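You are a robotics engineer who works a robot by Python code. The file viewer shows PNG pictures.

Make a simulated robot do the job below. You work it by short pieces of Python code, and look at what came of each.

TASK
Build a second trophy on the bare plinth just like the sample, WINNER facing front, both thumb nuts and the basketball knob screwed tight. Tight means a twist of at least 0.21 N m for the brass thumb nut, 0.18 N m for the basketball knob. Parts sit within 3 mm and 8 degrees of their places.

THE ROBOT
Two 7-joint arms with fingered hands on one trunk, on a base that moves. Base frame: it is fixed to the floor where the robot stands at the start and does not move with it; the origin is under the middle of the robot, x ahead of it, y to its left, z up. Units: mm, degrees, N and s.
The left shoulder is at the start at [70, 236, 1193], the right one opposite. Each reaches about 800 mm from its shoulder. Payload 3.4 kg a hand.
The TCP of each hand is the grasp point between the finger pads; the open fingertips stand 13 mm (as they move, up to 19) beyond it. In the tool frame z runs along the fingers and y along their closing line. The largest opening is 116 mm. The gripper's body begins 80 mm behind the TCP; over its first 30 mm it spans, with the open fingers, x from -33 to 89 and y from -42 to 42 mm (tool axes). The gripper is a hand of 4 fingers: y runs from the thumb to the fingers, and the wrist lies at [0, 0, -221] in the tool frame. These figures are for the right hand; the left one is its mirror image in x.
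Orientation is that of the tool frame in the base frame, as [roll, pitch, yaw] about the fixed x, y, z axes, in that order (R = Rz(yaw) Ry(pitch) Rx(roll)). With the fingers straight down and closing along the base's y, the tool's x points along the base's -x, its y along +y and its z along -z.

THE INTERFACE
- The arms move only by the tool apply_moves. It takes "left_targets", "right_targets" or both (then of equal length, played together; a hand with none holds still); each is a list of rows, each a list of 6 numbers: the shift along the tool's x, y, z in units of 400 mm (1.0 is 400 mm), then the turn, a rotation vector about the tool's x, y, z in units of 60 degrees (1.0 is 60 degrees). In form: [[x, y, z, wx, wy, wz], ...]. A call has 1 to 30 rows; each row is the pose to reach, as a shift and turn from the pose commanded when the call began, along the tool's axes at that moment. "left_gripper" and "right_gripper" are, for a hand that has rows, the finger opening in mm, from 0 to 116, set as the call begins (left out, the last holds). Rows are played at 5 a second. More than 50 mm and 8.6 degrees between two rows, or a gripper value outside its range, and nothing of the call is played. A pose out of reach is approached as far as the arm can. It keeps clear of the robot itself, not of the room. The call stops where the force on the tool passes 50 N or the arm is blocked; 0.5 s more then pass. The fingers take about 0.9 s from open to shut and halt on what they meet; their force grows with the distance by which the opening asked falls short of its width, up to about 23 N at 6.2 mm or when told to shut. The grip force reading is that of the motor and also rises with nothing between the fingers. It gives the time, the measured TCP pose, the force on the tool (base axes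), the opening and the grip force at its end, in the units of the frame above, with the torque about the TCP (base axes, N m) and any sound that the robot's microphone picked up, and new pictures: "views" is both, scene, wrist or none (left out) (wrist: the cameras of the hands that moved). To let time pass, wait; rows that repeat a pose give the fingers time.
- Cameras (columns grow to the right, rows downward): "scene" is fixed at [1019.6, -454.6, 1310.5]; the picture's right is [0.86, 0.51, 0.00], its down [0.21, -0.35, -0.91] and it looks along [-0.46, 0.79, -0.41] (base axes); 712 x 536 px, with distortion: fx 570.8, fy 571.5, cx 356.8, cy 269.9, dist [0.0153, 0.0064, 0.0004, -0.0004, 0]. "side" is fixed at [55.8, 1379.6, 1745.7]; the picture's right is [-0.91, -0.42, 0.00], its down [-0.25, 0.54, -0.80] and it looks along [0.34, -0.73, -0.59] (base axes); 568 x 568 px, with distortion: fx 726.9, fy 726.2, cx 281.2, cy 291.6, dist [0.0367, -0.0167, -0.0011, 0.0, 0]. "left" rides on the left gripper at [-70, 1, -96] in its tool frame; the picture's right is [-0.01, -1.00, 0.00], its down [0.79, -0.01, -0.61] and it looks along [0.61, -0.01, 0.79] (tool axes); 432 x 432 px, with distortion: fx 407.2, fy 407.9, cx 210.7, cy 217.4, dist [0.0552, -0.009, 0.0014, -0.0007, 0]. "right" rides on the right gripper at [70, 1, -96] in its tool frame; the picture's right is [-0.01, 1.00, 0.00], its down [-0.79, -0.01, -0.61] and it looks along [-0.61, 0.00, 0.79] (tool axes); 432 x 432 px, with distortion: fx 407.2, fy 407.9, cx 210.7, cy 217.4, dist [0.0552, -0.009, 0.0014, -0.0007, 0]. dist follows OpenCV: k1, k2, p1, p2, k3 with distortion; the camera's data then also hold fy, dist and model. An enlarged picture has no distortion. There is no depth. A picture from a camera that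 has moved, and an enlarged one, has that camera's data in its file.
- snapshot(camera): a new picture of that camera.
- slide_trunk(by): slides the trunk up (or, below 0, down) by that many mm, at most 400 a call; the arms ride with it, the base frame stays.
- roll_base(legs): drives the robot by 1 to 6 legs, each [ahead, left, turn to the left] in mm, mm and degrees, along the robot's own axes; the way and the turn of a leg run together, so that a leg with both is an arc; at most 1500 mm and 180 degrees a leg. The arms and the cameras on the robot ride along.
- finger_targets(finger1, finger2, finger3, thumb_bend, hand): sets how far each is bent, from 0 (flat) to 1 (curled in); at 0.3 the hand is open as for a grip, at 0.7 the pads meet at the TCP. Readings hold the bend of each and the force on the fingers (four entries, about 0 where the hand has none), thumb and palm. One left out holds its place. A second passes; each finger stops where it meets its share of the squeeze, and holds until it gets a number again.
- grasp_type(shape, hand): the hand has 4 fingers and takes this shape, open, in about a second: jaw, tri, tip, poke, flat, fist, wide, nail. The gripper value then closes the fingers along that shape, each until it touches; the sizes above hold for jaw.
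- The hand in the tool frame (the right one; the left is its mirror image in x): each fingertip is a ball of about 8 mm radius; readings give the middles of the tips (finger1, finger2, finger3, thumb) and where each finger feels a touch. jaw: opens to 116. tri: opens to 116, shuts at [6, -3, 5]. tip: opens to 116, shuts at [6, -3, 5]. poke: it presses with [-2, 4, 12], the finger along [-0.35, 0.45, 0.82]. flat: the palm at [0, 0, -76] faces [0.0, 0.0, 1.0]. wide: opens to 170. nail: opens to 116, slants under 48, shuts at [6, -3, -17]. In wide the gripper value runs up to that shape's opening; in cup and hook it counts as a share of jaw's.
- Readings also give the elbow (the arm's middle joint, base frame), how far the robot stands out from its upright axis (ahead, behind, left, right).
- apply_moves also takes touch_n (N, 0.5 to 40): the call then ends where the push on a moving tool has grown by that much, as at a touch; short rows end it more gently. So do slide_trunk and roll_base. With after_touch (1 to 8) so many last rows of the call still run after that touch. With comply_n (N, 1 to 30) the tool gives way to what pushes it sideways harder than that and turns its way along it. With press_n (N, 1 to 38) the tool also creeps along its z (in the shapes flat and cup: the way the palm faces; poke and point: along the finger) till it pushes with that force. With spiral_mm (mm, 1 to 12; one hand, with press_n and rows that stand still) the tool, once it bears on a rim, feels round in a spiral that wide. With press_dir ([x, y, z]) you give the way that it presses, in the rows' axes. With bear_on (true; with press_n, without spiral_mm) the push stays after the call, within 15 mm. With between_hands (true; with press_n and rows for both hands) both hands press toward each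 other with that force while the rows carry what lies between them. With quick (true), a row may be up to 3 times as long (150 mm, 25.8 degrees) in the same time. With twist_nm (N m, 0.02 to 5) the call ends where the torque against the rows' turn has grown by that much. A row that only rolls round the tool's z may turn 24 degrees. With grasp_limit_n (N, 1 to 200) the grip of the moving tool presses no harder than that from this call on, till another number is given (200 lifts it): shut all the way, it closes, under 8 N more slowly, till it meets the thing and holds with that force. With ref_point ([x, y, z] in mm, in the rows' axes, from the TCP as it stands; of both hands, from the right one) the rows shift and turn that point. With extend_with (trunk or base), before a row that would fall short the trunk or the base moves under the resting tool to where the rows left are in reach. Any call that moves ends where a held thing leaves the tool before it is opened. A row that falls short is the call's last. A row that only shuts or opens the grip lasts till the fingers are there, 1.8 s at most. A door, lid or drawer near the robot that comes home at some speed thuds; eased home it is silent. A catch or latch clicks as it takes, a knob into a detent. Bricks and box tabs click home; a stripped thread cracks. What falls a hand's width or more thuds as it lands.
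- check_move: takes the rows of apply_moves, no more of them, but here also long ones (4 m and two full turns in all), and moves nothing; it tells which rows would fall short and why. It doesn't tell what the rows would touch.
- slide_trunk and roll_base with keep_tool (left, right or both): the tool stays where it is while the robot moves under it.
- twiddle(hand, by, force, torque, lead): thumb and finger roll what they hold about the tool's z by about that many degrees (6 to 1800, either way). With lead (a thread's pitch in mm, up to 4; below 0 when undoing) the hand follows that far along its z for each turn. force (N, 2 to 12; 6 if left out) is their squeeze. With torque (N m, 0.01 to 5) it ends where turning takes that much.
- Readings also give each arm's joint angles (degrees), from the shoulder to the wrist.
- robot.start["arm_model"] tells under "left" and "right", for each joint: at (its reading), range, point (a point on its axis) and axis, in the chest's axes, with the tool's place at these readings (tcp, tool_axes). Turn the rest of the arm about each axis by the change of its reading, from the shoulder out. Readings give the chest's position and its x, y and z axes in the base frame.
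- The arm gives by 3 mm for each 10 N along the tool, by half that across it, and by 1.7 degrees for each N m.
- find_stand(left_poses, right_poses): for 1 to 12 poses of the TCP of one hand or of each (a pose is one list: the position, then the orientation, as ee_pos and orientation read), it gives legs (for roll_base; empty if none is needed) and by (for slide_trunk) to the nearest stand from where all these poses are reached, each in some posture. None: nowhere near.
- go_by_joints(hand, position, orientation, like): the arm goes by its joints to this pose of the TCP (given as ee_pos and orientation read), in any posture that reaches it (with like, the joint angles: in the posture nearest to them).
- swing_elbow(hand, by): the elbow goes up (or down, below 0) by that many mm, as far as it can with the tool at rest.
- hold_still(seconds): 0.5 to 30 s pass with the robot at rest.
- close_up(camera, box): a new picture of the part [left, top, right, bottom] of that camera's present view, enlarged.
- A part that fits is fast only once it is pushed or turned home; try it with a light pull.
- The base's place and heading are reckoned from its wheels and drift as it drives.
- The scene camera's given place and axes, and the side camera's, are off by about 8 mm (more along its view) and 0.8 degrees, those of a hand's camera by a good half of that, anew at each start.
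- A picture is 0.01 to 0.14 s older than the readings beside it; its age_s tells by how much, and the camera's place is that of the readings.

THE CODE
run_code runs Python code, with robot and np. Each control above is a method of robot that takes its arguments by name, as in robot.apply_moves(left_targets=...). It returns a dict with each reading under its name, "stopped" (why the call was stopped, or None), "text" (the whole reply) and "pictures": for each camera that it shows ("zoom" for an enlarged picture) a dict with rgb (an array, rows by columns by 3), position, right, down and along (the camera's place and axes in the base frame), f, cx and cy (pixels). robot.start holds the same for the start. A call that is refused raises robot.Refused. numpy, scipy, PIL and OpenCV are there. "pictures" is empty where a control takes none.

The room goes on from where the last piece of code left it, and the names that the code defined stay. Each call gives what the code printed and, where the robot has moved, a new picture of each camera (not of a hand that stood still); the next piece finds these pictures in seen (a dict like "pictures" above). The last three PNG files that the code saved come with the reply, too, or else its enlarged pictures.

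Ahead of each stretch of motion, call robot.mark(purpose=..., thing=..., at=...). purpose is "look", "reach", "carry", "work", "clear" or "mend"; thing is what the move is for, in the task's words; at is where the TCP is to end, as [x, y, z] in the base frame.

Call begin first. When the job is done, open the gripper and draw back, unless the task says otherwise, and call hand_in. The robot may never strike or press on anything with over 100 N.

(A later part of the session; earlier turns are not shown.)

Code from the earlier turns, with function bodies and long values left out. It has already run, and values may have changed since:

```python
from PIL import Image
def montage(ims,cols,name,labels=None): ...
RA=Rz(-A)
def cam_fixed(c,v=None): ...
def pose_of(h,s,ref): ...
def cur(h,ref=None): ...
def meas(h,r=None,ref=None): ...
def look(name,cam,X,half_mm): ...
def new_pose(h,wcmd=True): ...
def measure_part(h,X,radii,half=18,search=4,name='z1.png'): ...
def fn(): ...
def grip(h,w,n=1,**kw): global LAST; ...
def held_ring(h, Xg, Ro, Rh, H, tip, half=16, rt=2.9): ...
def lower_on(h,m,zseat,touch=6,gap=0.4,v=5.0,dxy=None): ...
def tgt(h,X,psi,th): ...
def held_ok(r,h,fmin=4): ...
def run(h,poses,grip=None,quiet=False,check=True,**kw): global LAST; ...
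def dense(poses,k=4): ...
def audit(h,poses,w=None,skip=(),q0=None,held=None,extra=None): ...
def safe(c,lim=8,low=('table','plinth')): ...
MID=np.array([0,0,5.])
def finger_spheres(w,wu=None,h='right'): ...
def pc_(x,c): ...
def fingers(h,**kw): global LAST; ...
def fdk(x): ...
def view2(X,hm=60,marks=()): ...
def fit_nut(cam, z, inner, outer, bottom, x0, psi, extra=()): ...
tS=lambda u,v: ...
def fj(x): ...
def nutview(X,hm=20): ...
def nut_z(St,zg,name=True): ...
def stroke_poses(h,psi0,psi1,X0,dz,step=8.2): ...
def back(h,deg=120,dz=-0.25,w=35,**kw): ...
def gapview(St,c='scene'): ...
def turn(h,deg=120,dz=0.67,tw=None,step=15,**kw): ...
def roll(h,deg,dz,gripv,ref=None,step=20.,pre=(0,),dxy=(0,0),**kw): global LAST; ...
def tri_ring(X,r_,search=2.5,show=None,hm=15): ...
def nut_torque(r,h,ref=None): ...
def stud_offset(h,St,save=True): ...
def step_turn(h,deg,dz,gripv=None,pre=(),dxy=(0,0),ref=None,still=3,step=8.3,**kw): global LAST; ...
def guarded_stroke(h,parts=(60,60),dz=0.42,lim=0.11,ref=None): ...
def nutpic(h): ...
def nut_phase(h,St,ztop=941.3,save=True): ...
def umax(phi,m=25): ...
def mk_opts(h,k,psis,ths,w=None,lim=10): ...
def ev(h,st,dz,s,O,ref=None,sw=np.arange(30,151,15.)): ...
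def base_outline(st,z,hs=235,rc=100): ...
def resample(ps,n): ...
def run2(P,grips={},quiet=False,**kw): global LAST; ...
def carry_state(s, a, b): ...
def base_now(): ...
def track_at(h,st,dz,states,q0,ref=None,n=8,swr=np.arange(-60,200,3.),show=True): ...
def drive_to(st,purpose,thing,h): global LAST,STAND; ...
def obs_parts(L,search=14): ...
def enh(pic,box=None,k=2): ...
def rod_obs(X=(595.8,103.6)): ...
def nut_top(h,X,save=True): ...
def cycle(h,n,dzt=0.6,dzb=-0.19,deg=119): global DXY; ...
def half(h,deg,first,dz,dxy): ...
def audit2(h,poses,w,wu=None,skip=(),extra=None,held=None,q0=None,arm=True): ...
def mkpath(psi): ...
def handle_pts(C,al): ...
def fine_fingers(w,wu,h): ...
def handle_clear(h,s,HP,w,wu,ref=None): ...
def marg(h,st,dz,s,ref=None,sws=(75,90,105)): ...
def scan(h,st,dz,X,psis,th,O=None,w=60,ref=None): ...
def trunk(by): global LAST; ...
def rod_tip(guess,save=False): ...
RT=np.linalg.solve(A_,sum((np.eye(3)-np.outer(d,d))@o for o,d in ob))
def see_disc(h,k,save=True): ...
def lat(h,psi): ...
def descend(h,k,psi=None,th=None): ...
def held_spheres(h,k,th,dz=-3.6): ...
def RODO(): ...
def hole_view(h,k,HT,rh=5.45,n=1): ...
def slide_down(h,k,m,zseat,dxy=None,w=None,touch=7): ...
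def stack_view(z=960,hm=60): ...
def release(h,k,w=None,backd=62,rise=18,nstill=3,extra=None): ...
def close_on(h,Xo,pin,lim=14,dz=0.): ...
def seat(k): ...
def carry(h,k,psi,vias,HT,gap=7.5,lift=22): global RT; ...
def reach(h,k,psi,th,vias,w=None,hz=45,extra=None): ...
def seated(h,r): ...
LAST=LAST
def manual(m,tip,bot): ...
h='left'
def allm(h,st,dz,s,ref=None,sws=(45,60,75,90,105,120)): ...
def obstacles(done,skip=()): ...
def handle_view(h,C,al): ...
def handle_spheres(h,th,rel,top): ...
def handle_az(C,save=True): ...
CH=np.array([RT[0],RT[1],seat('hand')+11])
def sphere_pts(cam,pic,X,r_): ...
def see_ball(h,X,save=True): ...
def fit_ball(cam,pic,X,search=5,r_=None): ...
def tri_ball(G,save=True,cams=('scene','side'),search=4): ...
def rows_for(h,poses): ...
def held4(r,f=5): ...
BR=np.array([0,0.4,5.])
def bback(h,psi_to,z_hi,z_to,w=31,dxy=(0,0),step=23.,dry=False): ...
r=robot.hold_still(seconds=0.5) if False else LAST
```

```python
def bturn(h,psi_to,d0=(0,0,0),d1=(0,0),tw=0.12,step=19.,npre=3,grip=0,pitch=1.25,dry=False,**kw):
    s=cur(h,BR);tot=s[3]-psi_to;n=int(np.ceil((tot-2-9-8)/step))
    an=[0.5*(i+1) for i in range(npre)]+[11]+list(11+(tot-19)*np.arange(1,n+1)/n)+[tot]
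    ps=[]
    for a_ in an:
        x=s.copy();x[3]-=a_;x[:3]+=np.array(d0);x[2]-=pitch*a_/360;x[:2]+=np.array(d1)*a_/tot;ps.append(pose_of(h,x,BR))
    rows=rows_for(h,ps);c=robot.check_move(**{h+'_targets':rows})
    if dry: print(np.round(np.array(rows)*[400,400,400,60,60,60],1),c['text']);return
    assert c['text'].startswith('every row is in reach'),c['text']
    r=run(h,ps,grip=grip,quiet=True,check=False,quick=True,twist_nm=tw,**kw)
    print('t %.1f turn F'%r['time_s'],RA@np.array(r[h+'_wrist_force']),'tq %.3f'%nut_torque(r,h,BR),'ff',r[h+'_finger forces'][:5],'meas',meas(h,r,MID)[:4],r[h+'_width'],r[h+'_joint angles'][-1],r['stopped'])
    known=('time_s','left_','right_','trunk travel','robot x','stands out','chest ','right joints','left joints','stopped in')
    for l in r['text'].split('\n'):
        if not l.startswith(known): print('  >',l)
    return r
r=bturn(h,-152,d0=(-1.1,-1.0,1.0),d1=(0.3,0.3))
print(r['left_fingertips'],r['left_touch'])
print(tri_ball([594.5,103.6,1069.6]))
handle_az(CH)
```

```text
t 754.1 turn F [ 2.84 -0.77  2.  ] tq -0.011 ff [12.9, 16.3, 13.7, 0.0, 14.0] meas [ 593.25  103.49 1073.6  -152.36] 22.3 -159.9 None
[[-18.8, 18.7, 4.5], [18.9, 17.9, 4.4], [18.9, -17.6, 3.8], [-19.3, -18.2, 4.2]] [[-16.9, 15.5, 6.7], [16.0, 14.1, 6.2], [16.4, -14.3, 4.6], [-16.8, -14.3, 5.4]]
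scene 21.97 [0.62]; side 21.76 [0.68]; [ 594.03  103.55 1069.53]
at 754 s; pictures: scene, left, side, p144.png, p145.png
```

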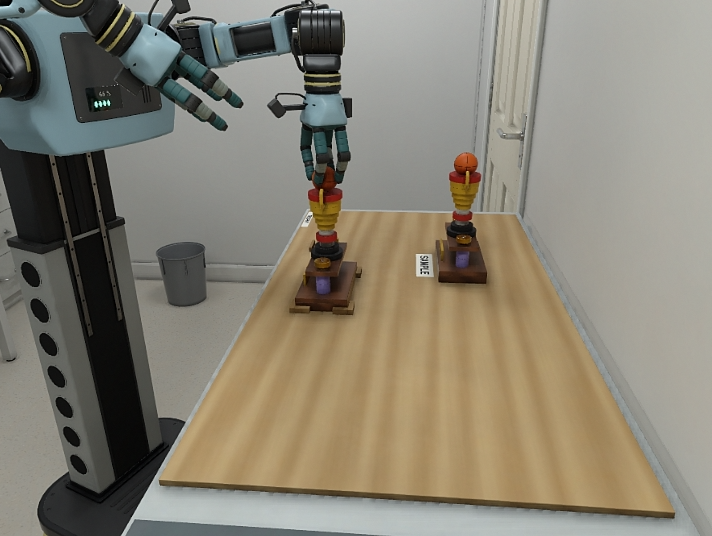

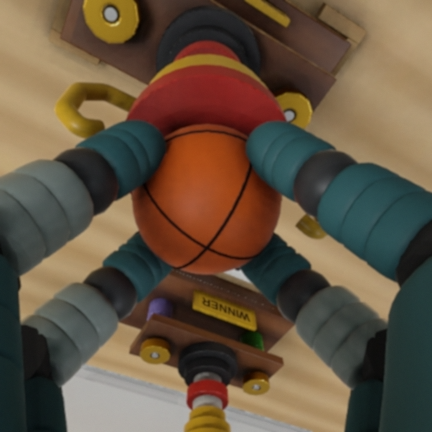

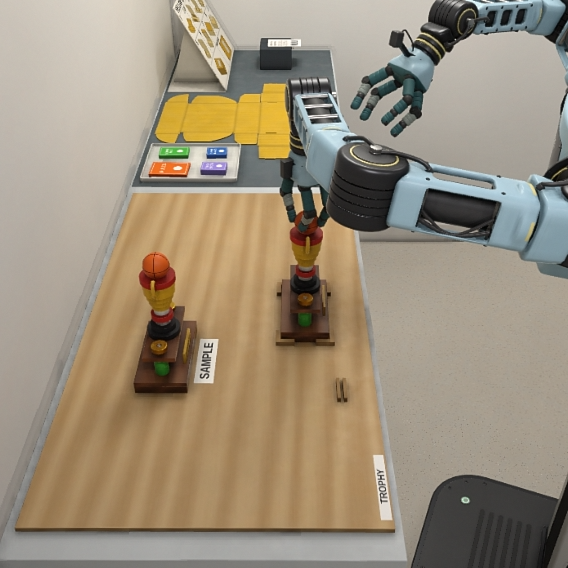

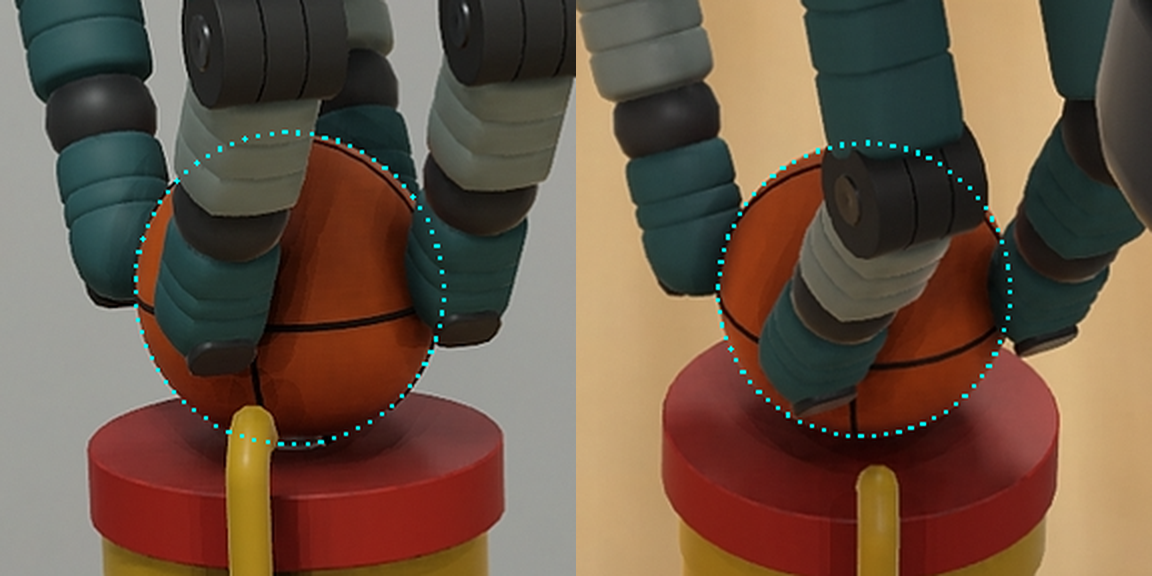

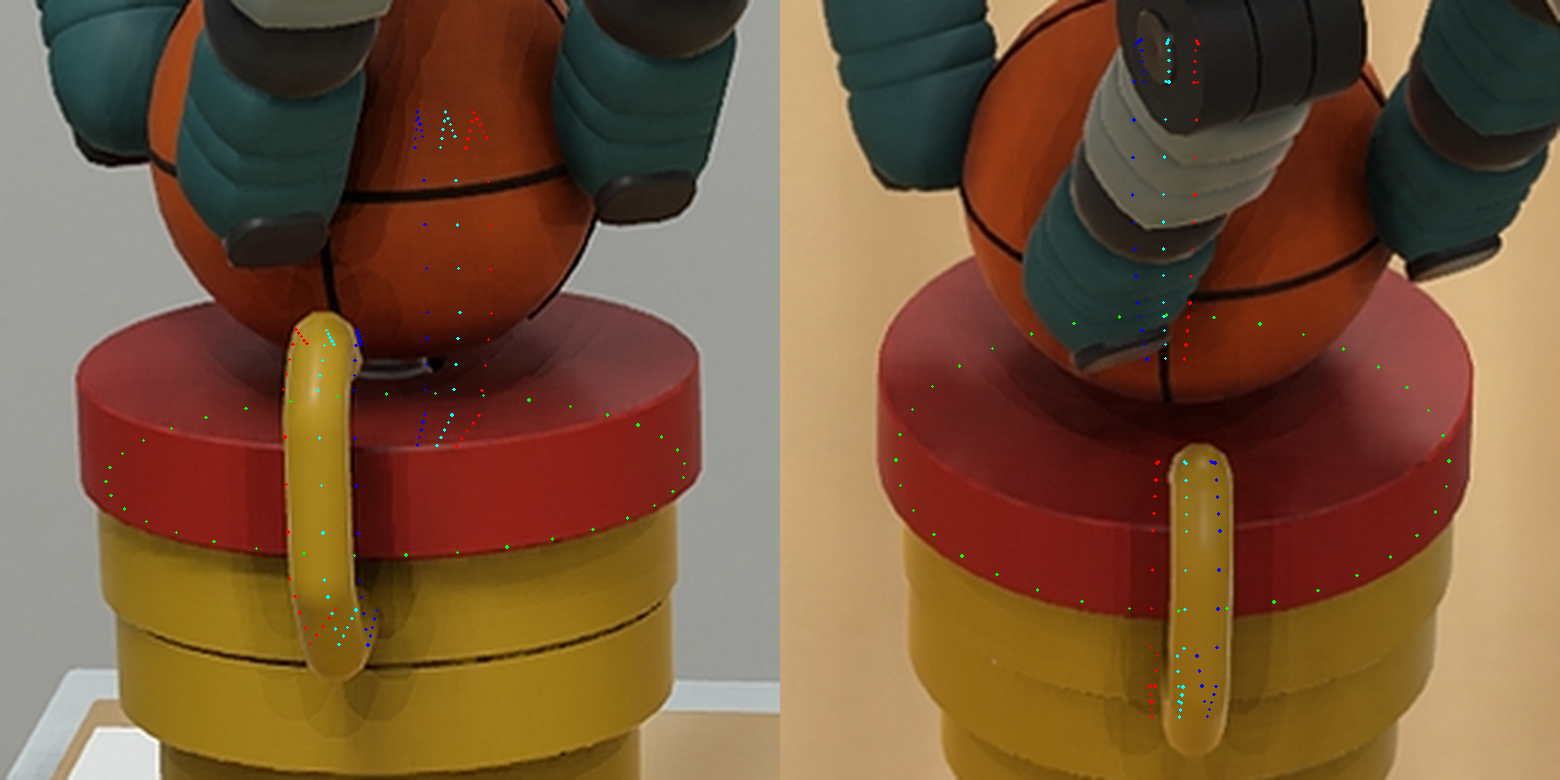

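```python
print(cur(h,BR))
r=bback(h,168,1080.0,1076.9,w=32,dxy=(-0.1,-0.3))
assert not r['stopped'] and max(r['left_finger forces'])<1
r=bturn(h,-152,d1=(0.9,0.0))
print(r['left_fingertips'],r['left_touch'])
print(tri_ball([594.5,103.6,1068.4]))
handle_az(CH)
```

```text
[ 596.07  103.32 1076.69 -152.     -0.      0.  ]
t 758.1 back F [ 0.16 -0.85  1.2 ] tq 0.020 ff [0.2, 0.1, 0.0, 0.1, 0.0] meas [ 594.13  103.72 1072.5   167.84] 31.9 155.7 None
t 762.8 turn F [-0.46 -1.22  2.  ] tq 0.020 ff [14.0, 12.4, 14.0, 0.1, 11.6] meas [ 593.34  102.47 1071.6  -152.36] 23.9 -159.7 None
[[-19.1, 17.6, 3.1], [18.8, 18.3, 3.9], [19.3, -19.2, 3.8], [-19.4, -16.9, 2.8]] [[-16.5, 14.1, 4.8], [15.1, 14.0, 4.1], [15.9, -14.9, 5.7], [-16.3, -12.9, 4.9]]
scene 21.87 [0.54]; side 21.84 [0.58]; [ 594.68  103.24 1068.49]
at 763 s; pictures: scene, side, p146.png, p147.png
```

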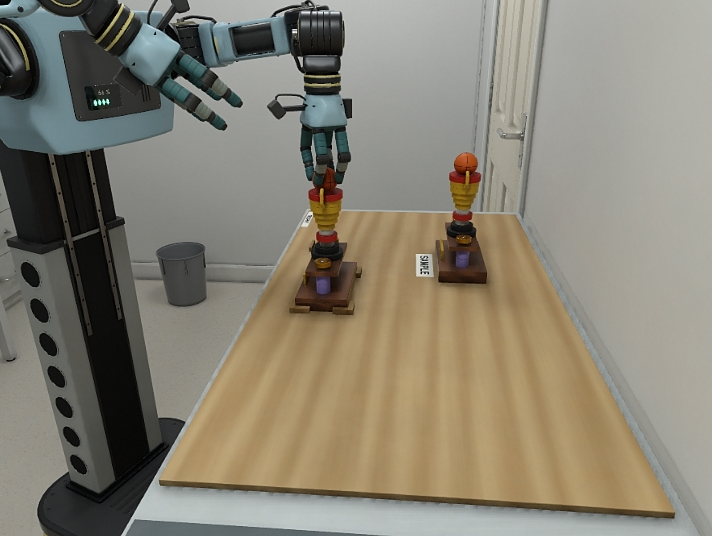

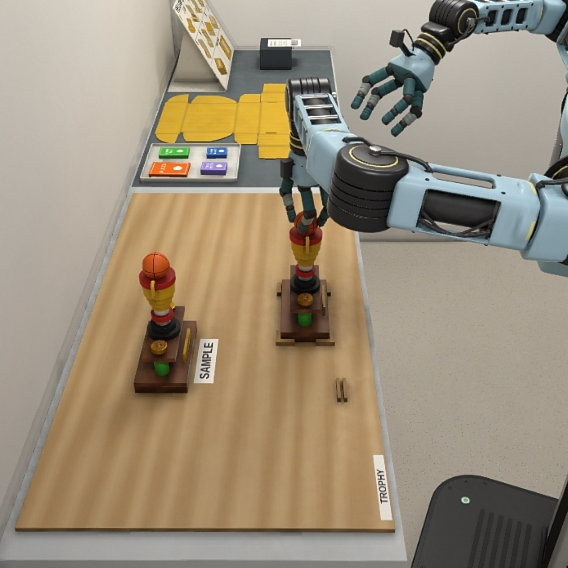

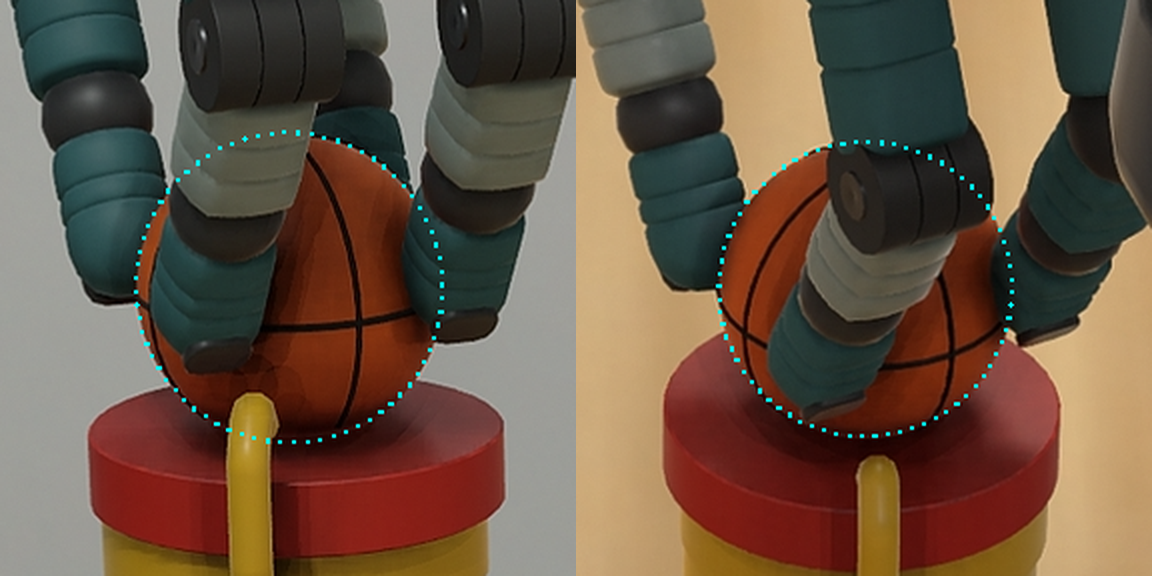

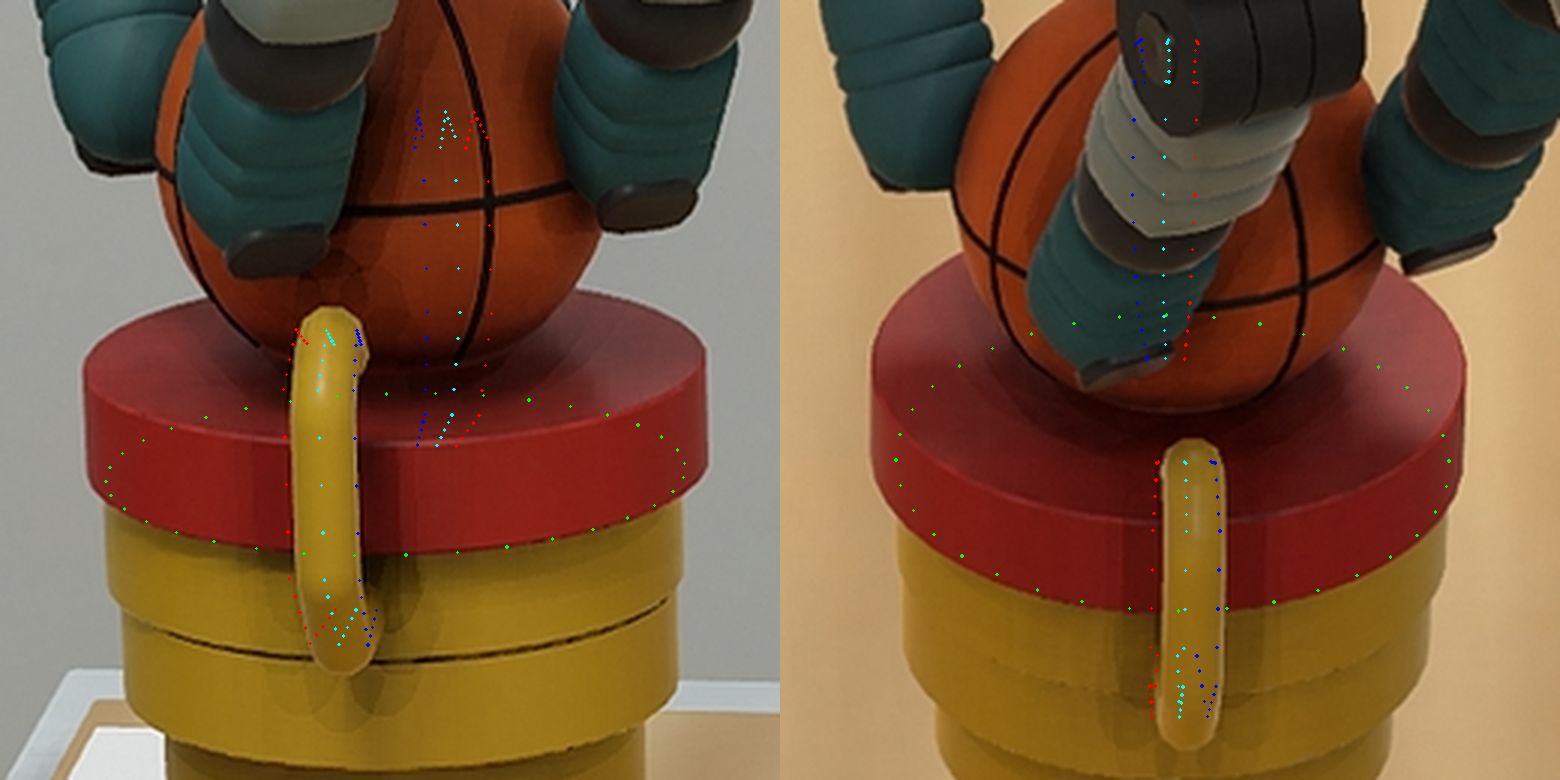

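```python
ims=[]
for c in('scene','side'):
    cf=cam_fixed(c)
    for z,hm in((1020,55),(935,55),(870,90)):
        ims.append(Image.fromarray(look(c,cf,np.array([RT[0],RT[1],z]),hm)['rgb']).resize((600,int(600*(536/712 if c=='scene' else 1))),Image.LANCZOS))
montage(ims,3,fn())
print(LAST['text'])
```

```text
time_s: 762.8
left_ee_pos: [499.1, 351.6, 1076.6]
left_orientation: [-179.7, 0.2, 52.7]
left_wrist_force: [0.1, -1.3, 2.0]
left_ft_torque: [-0.02, -0.01, 0.02]
left_width: 23.9
left_grasp_force: 14.3
left_shape: jaw
left_bend: [0.63, 0.64, 0.62, 0.62]
left_finger forces: [14.0, 12.4, 14.0, 0.1, 11.6, 0.1]
left_fingertips: [[-19.1, 17.6, 3.1], [18.8, 18.3, 3.9], [19.3, -19.2, 3.8], [-19.4, -16.9, 2.8]]
left_touch: [[-16.5, 14.1, 4.8], [15.1, 14.0, 4.1], [15.9, -14.9, 5.7], [-16.3, -12.9, 4.9]]
left_joint angles: [98.2, 22.3, -94.7, 83.2, -82.1, 89.4, -159.7]
left_elbow: [311.8, 592.4, 1296.5]
right_ee_pos: [444.6, 165.2, 1208.2]
right_orientation: [-179.9, -48.5, 59.6]
right_wrist_force: [-0.3, 0.7, 0.3]
right_ft_torque: [0.04, 0.01, 0.0]
right_width: 68.3
right_grasp_force: 0.2
right_shape: jaw
right_bend: [0.47, 0.46, 0.46, 0.47]
right_finger forces: [0.1, 0.1, 0.0, 0.0, 0.0, 0.1]
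right_fingertips: [[18.9, 42.4, 5.0], [-19.6, 41.7, 5.4], [-19.5, -43.8, 4.5], [19.0, -41.8, 3.0]]
right_joint angles: [125.3, 74.5, -108.0, 130.9, -71.8, 47.8, -91.1]
right_elbow: [179.6, -222.4, 1315.1]
left joints allow a turn about the tool's z of: [10.0, -340.0]
trunk travel left (down, up): [-769.0, 171.0]
robot x, y, heading: [-3.2, 263.0, 3.3]
stands out: [569.0, 263.0, 378.0, 561.0]
chest position: [-0.0, 262.2, 1265.3]
chest axes: [[0.9985, 0.054, -0.0023], [-0.054, 0.9985, 0.0011], [0.0024, -0.001, 1.0]]
at 763 s; pictures: p148.png
```

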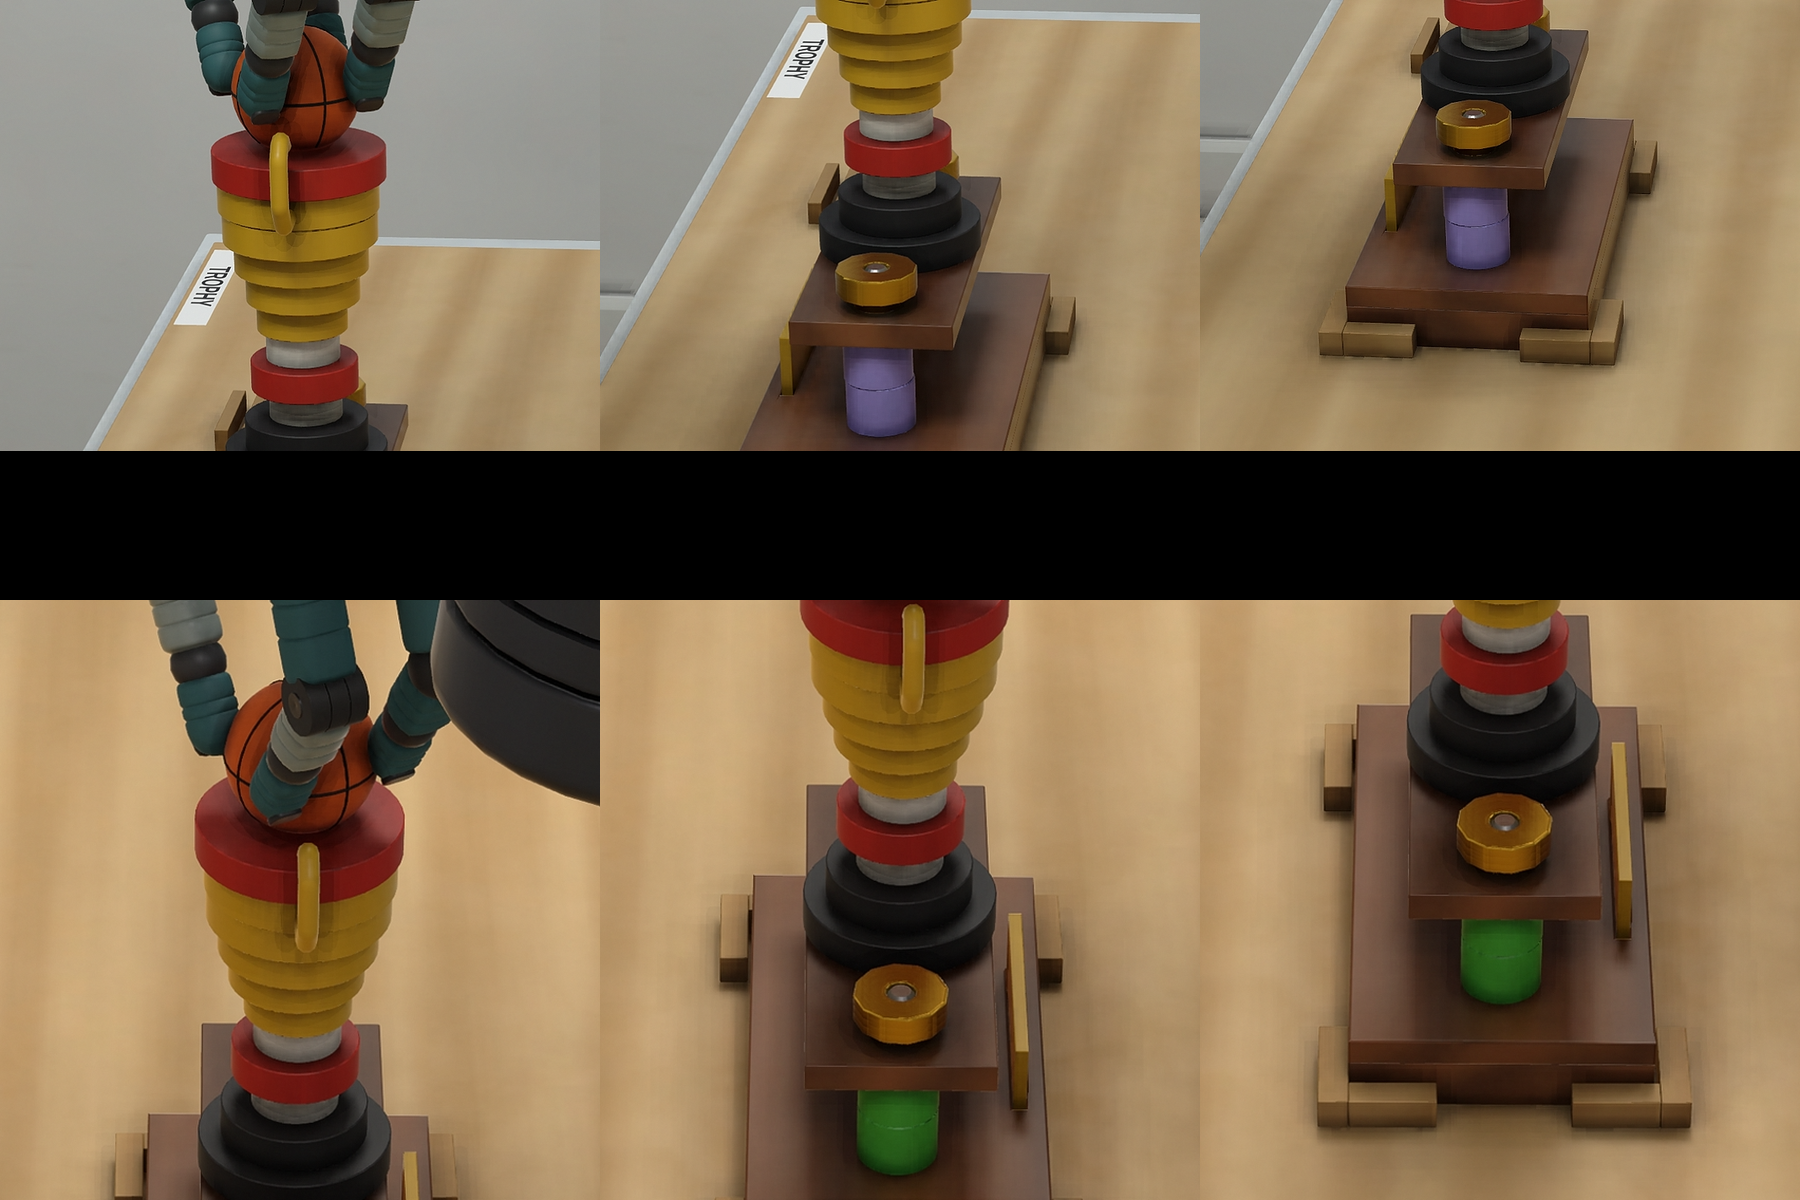

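```python
def bturn2(h,an,d0=(0,0,0),d1=(0,0),tw=0.1,grip=0,pitch=1.25,**kw):
    s=cur(h,BR);tot=an[-1];ps=[]
    for a_ in an:
        x=s.copy();x[3]-=a_;x[:3]+=np.array(d0);x[2]-=pitch*a_/360;x[:2]+=np.array(d1)*a_/tot;ps.append(pose_of(h,x,BR))
    assert len(ps)<=30
    rows=rows_for(h,ps);c=robot.check_move(**{h+'_targets':rows})
    assert c['text'].startswith('every row is in reach'),c['text']
    if tw: kw['twist_nm']=tw
    if np.max(np.diff([0]+list(an)))>8.5: kw['quick']=True
    r=run(h,ps,grip=grip,quiet=True,check=False,**kw)
    print('t %.1f turn F'%r['time_s'],RA@np.array(r[h+'_wrist_force']),'tq %.3f'%nut_torque(r,h,BR),'ff',r[h+'_finger forces'][:5],'meas',meas(h,r,MID)[:4],r[h+'_width'],r[h+'_joint angles'][-1],r['stopped'])
    known=('time_s','left_','right_','trunk travel','robot x','stands out','chest ','right joints','left joints','stopped in')
    for l in r['text'].split('\n'):
        if not l.startswith(known): print('  >',l)
    return r
print(cur(h,BR))
r=bback(h,168,1080.7,1077.3,w=32,dxy=(-0.9,0.1))
assert not r['stopped'] and max(r['left_finger forces'])<1
an=[0.5,1,1.5,11]+list(11+19*np.arange(1,10))+[198]+list(np.linspace(198,320,12)[1:])
print(len(an))
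r=bturn2(h,an,d1=(0.8,-0.1))
print(r['left_fingertips'],r['left_touch'])
print(tri_ball([594.5,103.5,1067.4]))
handle_az(CH)
```

```text
[ 596.87  103.02 1075.79 -152.     -0.      0.  ]
t 766.8 back F [-0.14  0.17  0.3 ] tq 0.000 ff [0.0, 0.1, 0.0, 0.1, 0.1] meas [ 594.24  104.   1073.4   167.94] 32.5 155.6 None
25
t 772.3 turn F [0.38 0.82 3.6 ] tq 0.040 ff [13.3, 15.6, 15.5, 0.0, 15.6] meas [ 594.37  103.97 1073.5  -152.36] 21.9 -159.9 None
[[-19.5, 17.1, 2.5], [18.8, 14.9, 3.0], [19.3, -15.8, 2.9], [-19.0, -15.6, 3.1]] [[-14.6, 14.1, 5.8], [15.1, 12.6, 5.3], [14.5, -14.8, 5.3], [-16.2, -12.6, 5.7]]
scene 21.92 [0.54]; side 21.93 [0.6]; [ 594.61  103.4  1067.43]
at 772 s; pictures: scene, side, p149.png, p150.png
```

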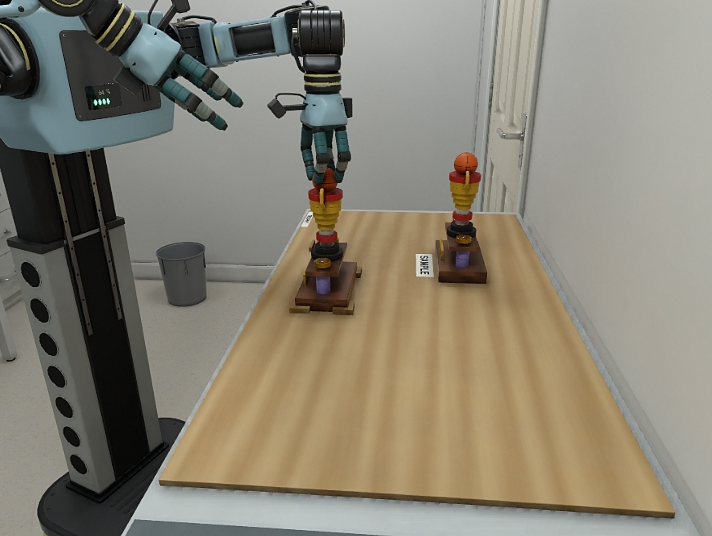

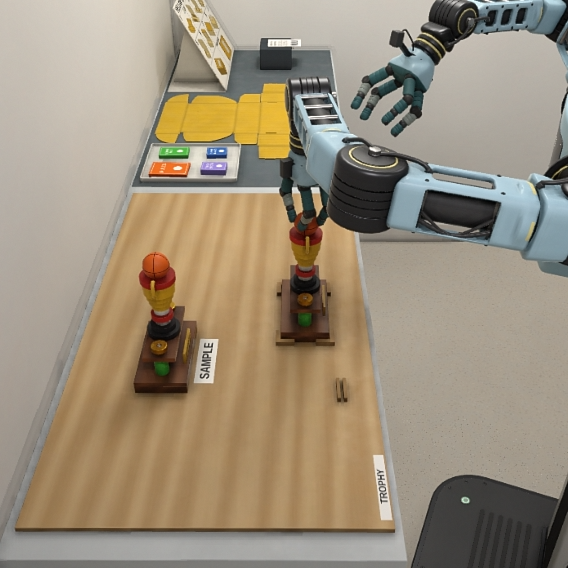

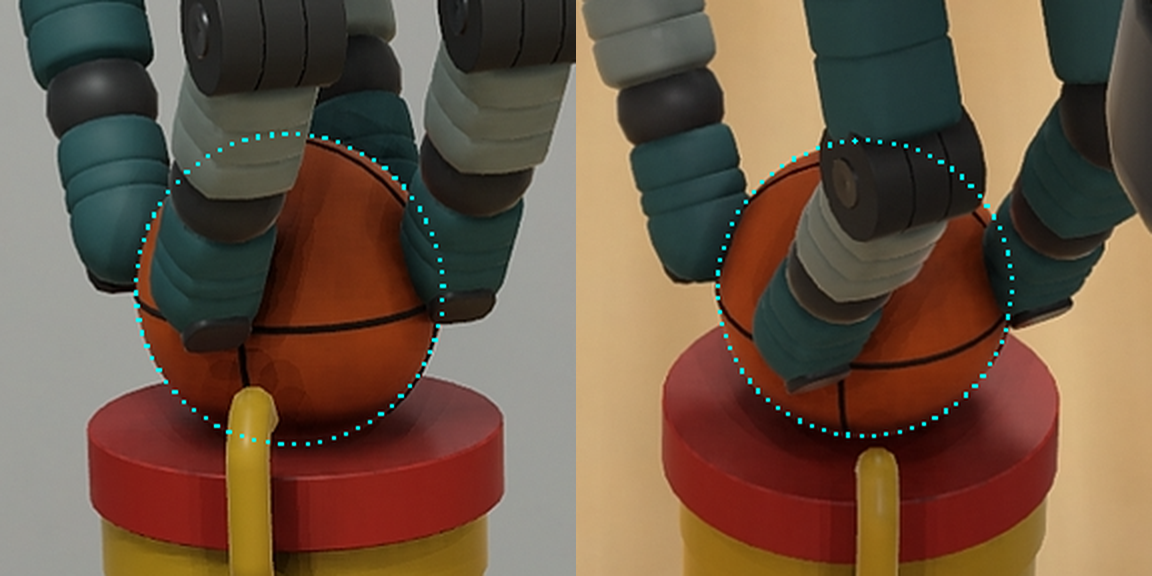

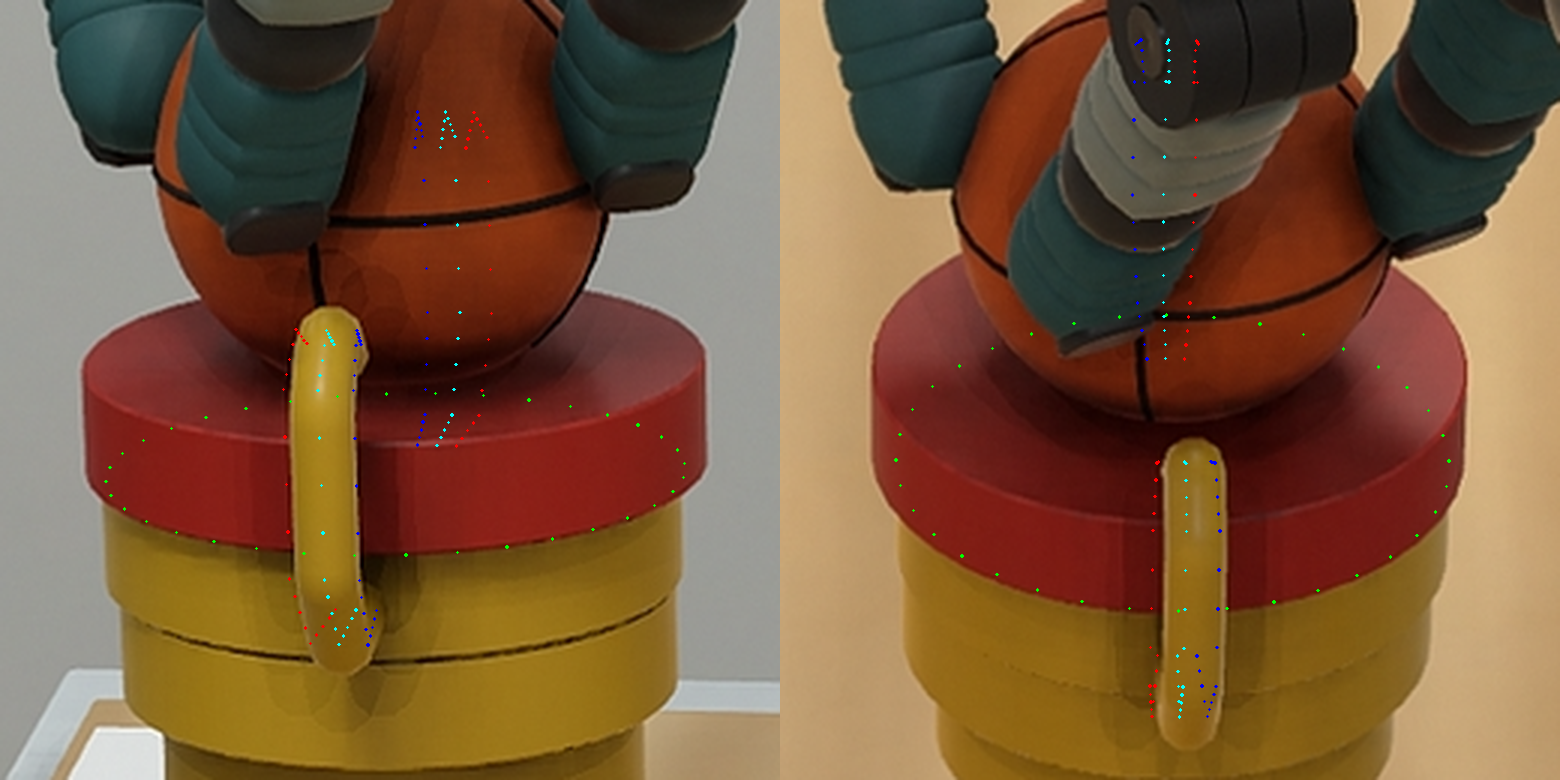

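```python
print(cur(h,BR))
r=bback(h,108,1080.5,1076.4,w=32,dxy=(-0.6,0.15))
assert not r['stopped'] and max(r['left_finger forces'])<1
an=[0.5,1,1.5]+list(1.5+8.3*np.arange(1,28))
r=bturn2(h,an,d1=(0.55,-0.1),tw=0.15,grasp_limit_n=18)
print(r['left_fingertips'],r['left_touch'],r['left_ft_torque'])
print(tri_ball([594.5,103.5,1067.1]))
handle_az(CH)
```

```text
[ 596.77  103.02 1076.19 -152.     -0.      0.  ]
t 776.1 back F [0.45 0.01 0.4 ] tq -0.020 ff [0.1, 0.0, 0.1, 0.1, 0.1] meas [ 594.36  104.19 1072.3   107.84] 31.5 97.5 None
t 783.2 stopped: stopped in row 30 (left hand): the torque grew by the amount asked; the commanded pose is now the measured one | meas [ 602.95  120.04 1072.   -117.46   -0.     -0.6 ] | meas-cmd [0. 0. 0. 0. 0. 0.] 
  F [ 1.51  0.4  -1.  ] Tq [-0.02 -0.08  0.14] w 21.8 gf 18.5 ff [16.6, 19.9, 16.7, 0.0, 18.5, 0.1] 
  q [100.3, 22.0, -96.9, 82.8, -79.8, 88.5, -125.5] elbow [ 530.97  408.08 1302.8 ] chest z 1261.3
  > left joints allow a turn about the tool's z of: [40.0, -320.0]
  > stopped in row 30 (left hand): the torque grew by the amount asked; the commanded pose is now the measured one
t 783.2 turn F [ 1.51  0.4  -1.  ] tq 0.140 ff [16.6, 19.9, 16.7, 0.0, 18.5] meas [ 594.19  103.18 1072.   -117.46] 21.8 -125.5 stopped in row 30 (left hand): the torque grew by the amount asked; the commanded pose is now the measured one
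[[-19.4, 15.3, 2.9], [19.1, 15.0, 4.4], [18.6, -16.3, 2.4], [-19.6, -16.0, 3.2]] [[-14.9, 13.8, 5.6], [14.7, 12.1, 5.4], [15.0, -13.0, 4.7], [-15.6, -13.5, 3.5]] [0.02, -0.08, 0.14]
scene 21.84 [0.58]; side 21.9 [0.61]; [ 594.63  103.27 1066.68]
at 783 s; pictures: scene, left, side, p151.png, p152.png
```

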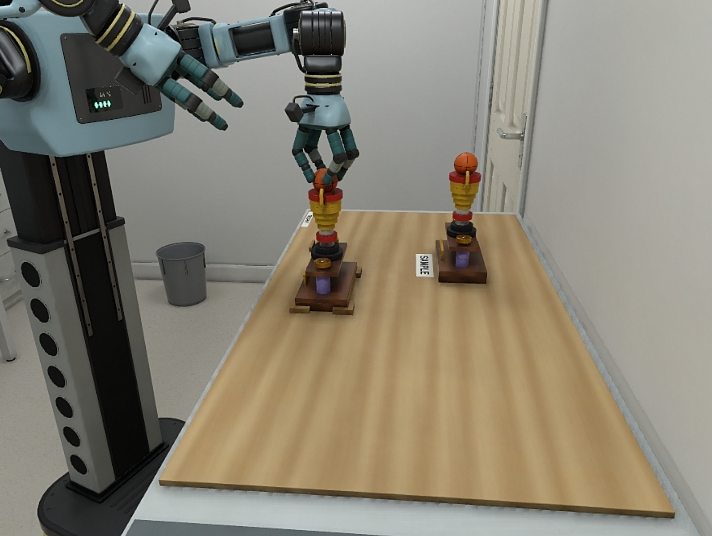

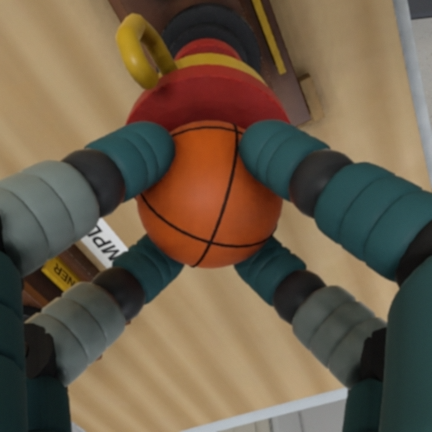

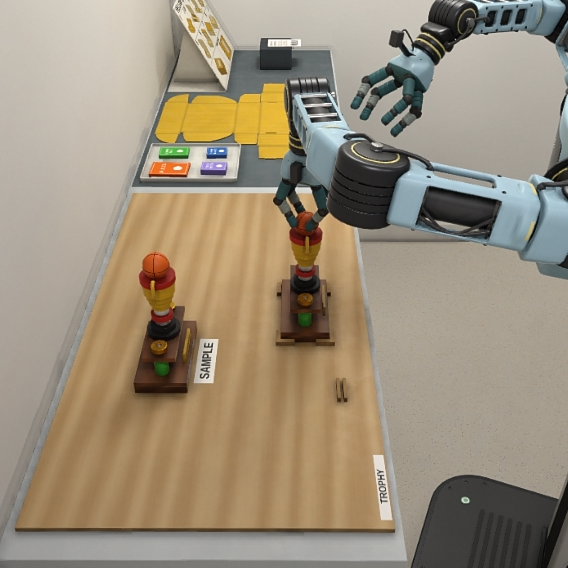

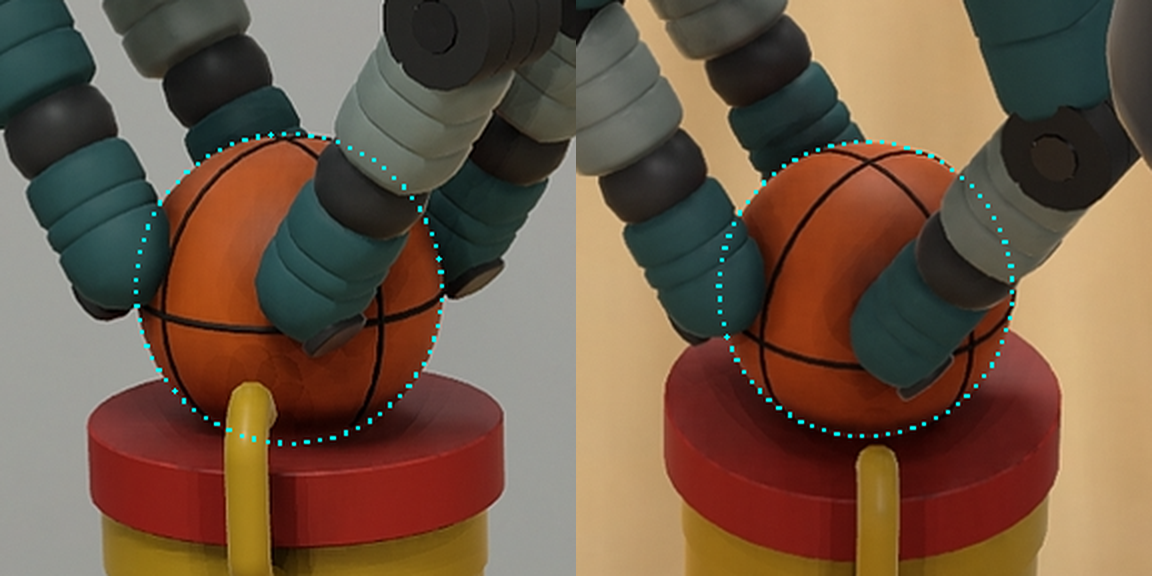

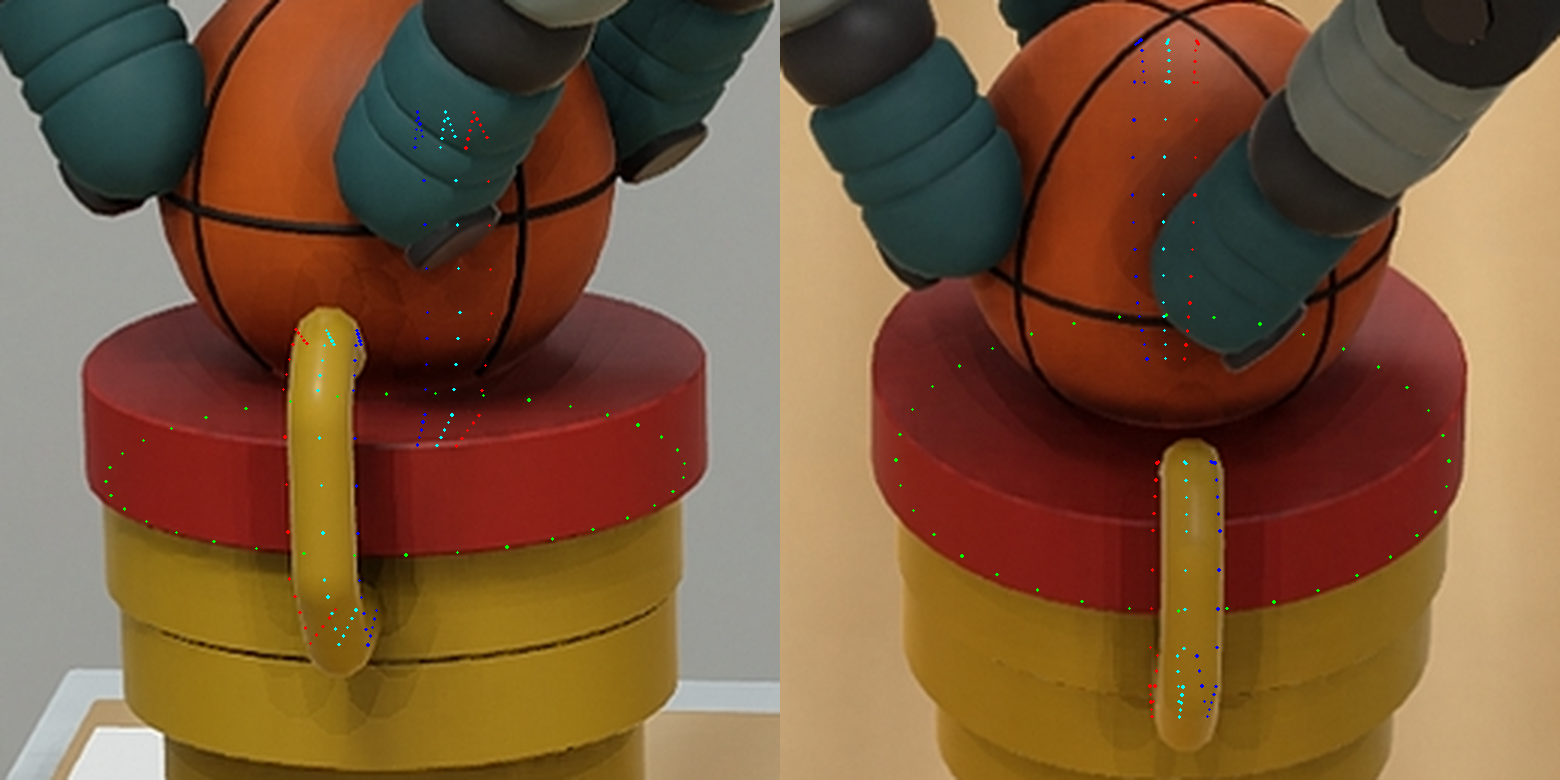

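```python
r=step_turn(h,18,0.2,None,ref=BR,step=6.1,still=3,dxy=(0.3,0.05))
print(r['left_ft_torque'],r['left_fingertips'],meas(h,ref=MID))
print([l for l in r['text'].split('\n') if 'allow' in l or 'mean' in l])
handle_az(CH)
```

```text
t 785.0 psi -135 F [ 1.01 -2.34  2.2 ] axis torque 0.240 ff [17.1, 22.1, 15.7, 0.0, 21.7] m-c [-0.44 -0.32  0.2  -0.  ]
[-0.04, -0.01, 0.24] [[-19.4, 15.3, 2.9], [19.5, 14.3, 3.5], [18.6, -16.3, 2.4], [-19.6, -16.0, 3.2]] [ 594.12  103.   1072.   -135.46   -0.     -0.5 ]
['left_mean force: [1.77, -0.96, 1.84]', 'right_mean force: [-0.17, -0.07, -0.04]', "left joints allow a turn about the tool's z of: [20.0, -320.0]"]
at 785 s; pictures: scene, left, side, p153.png
```

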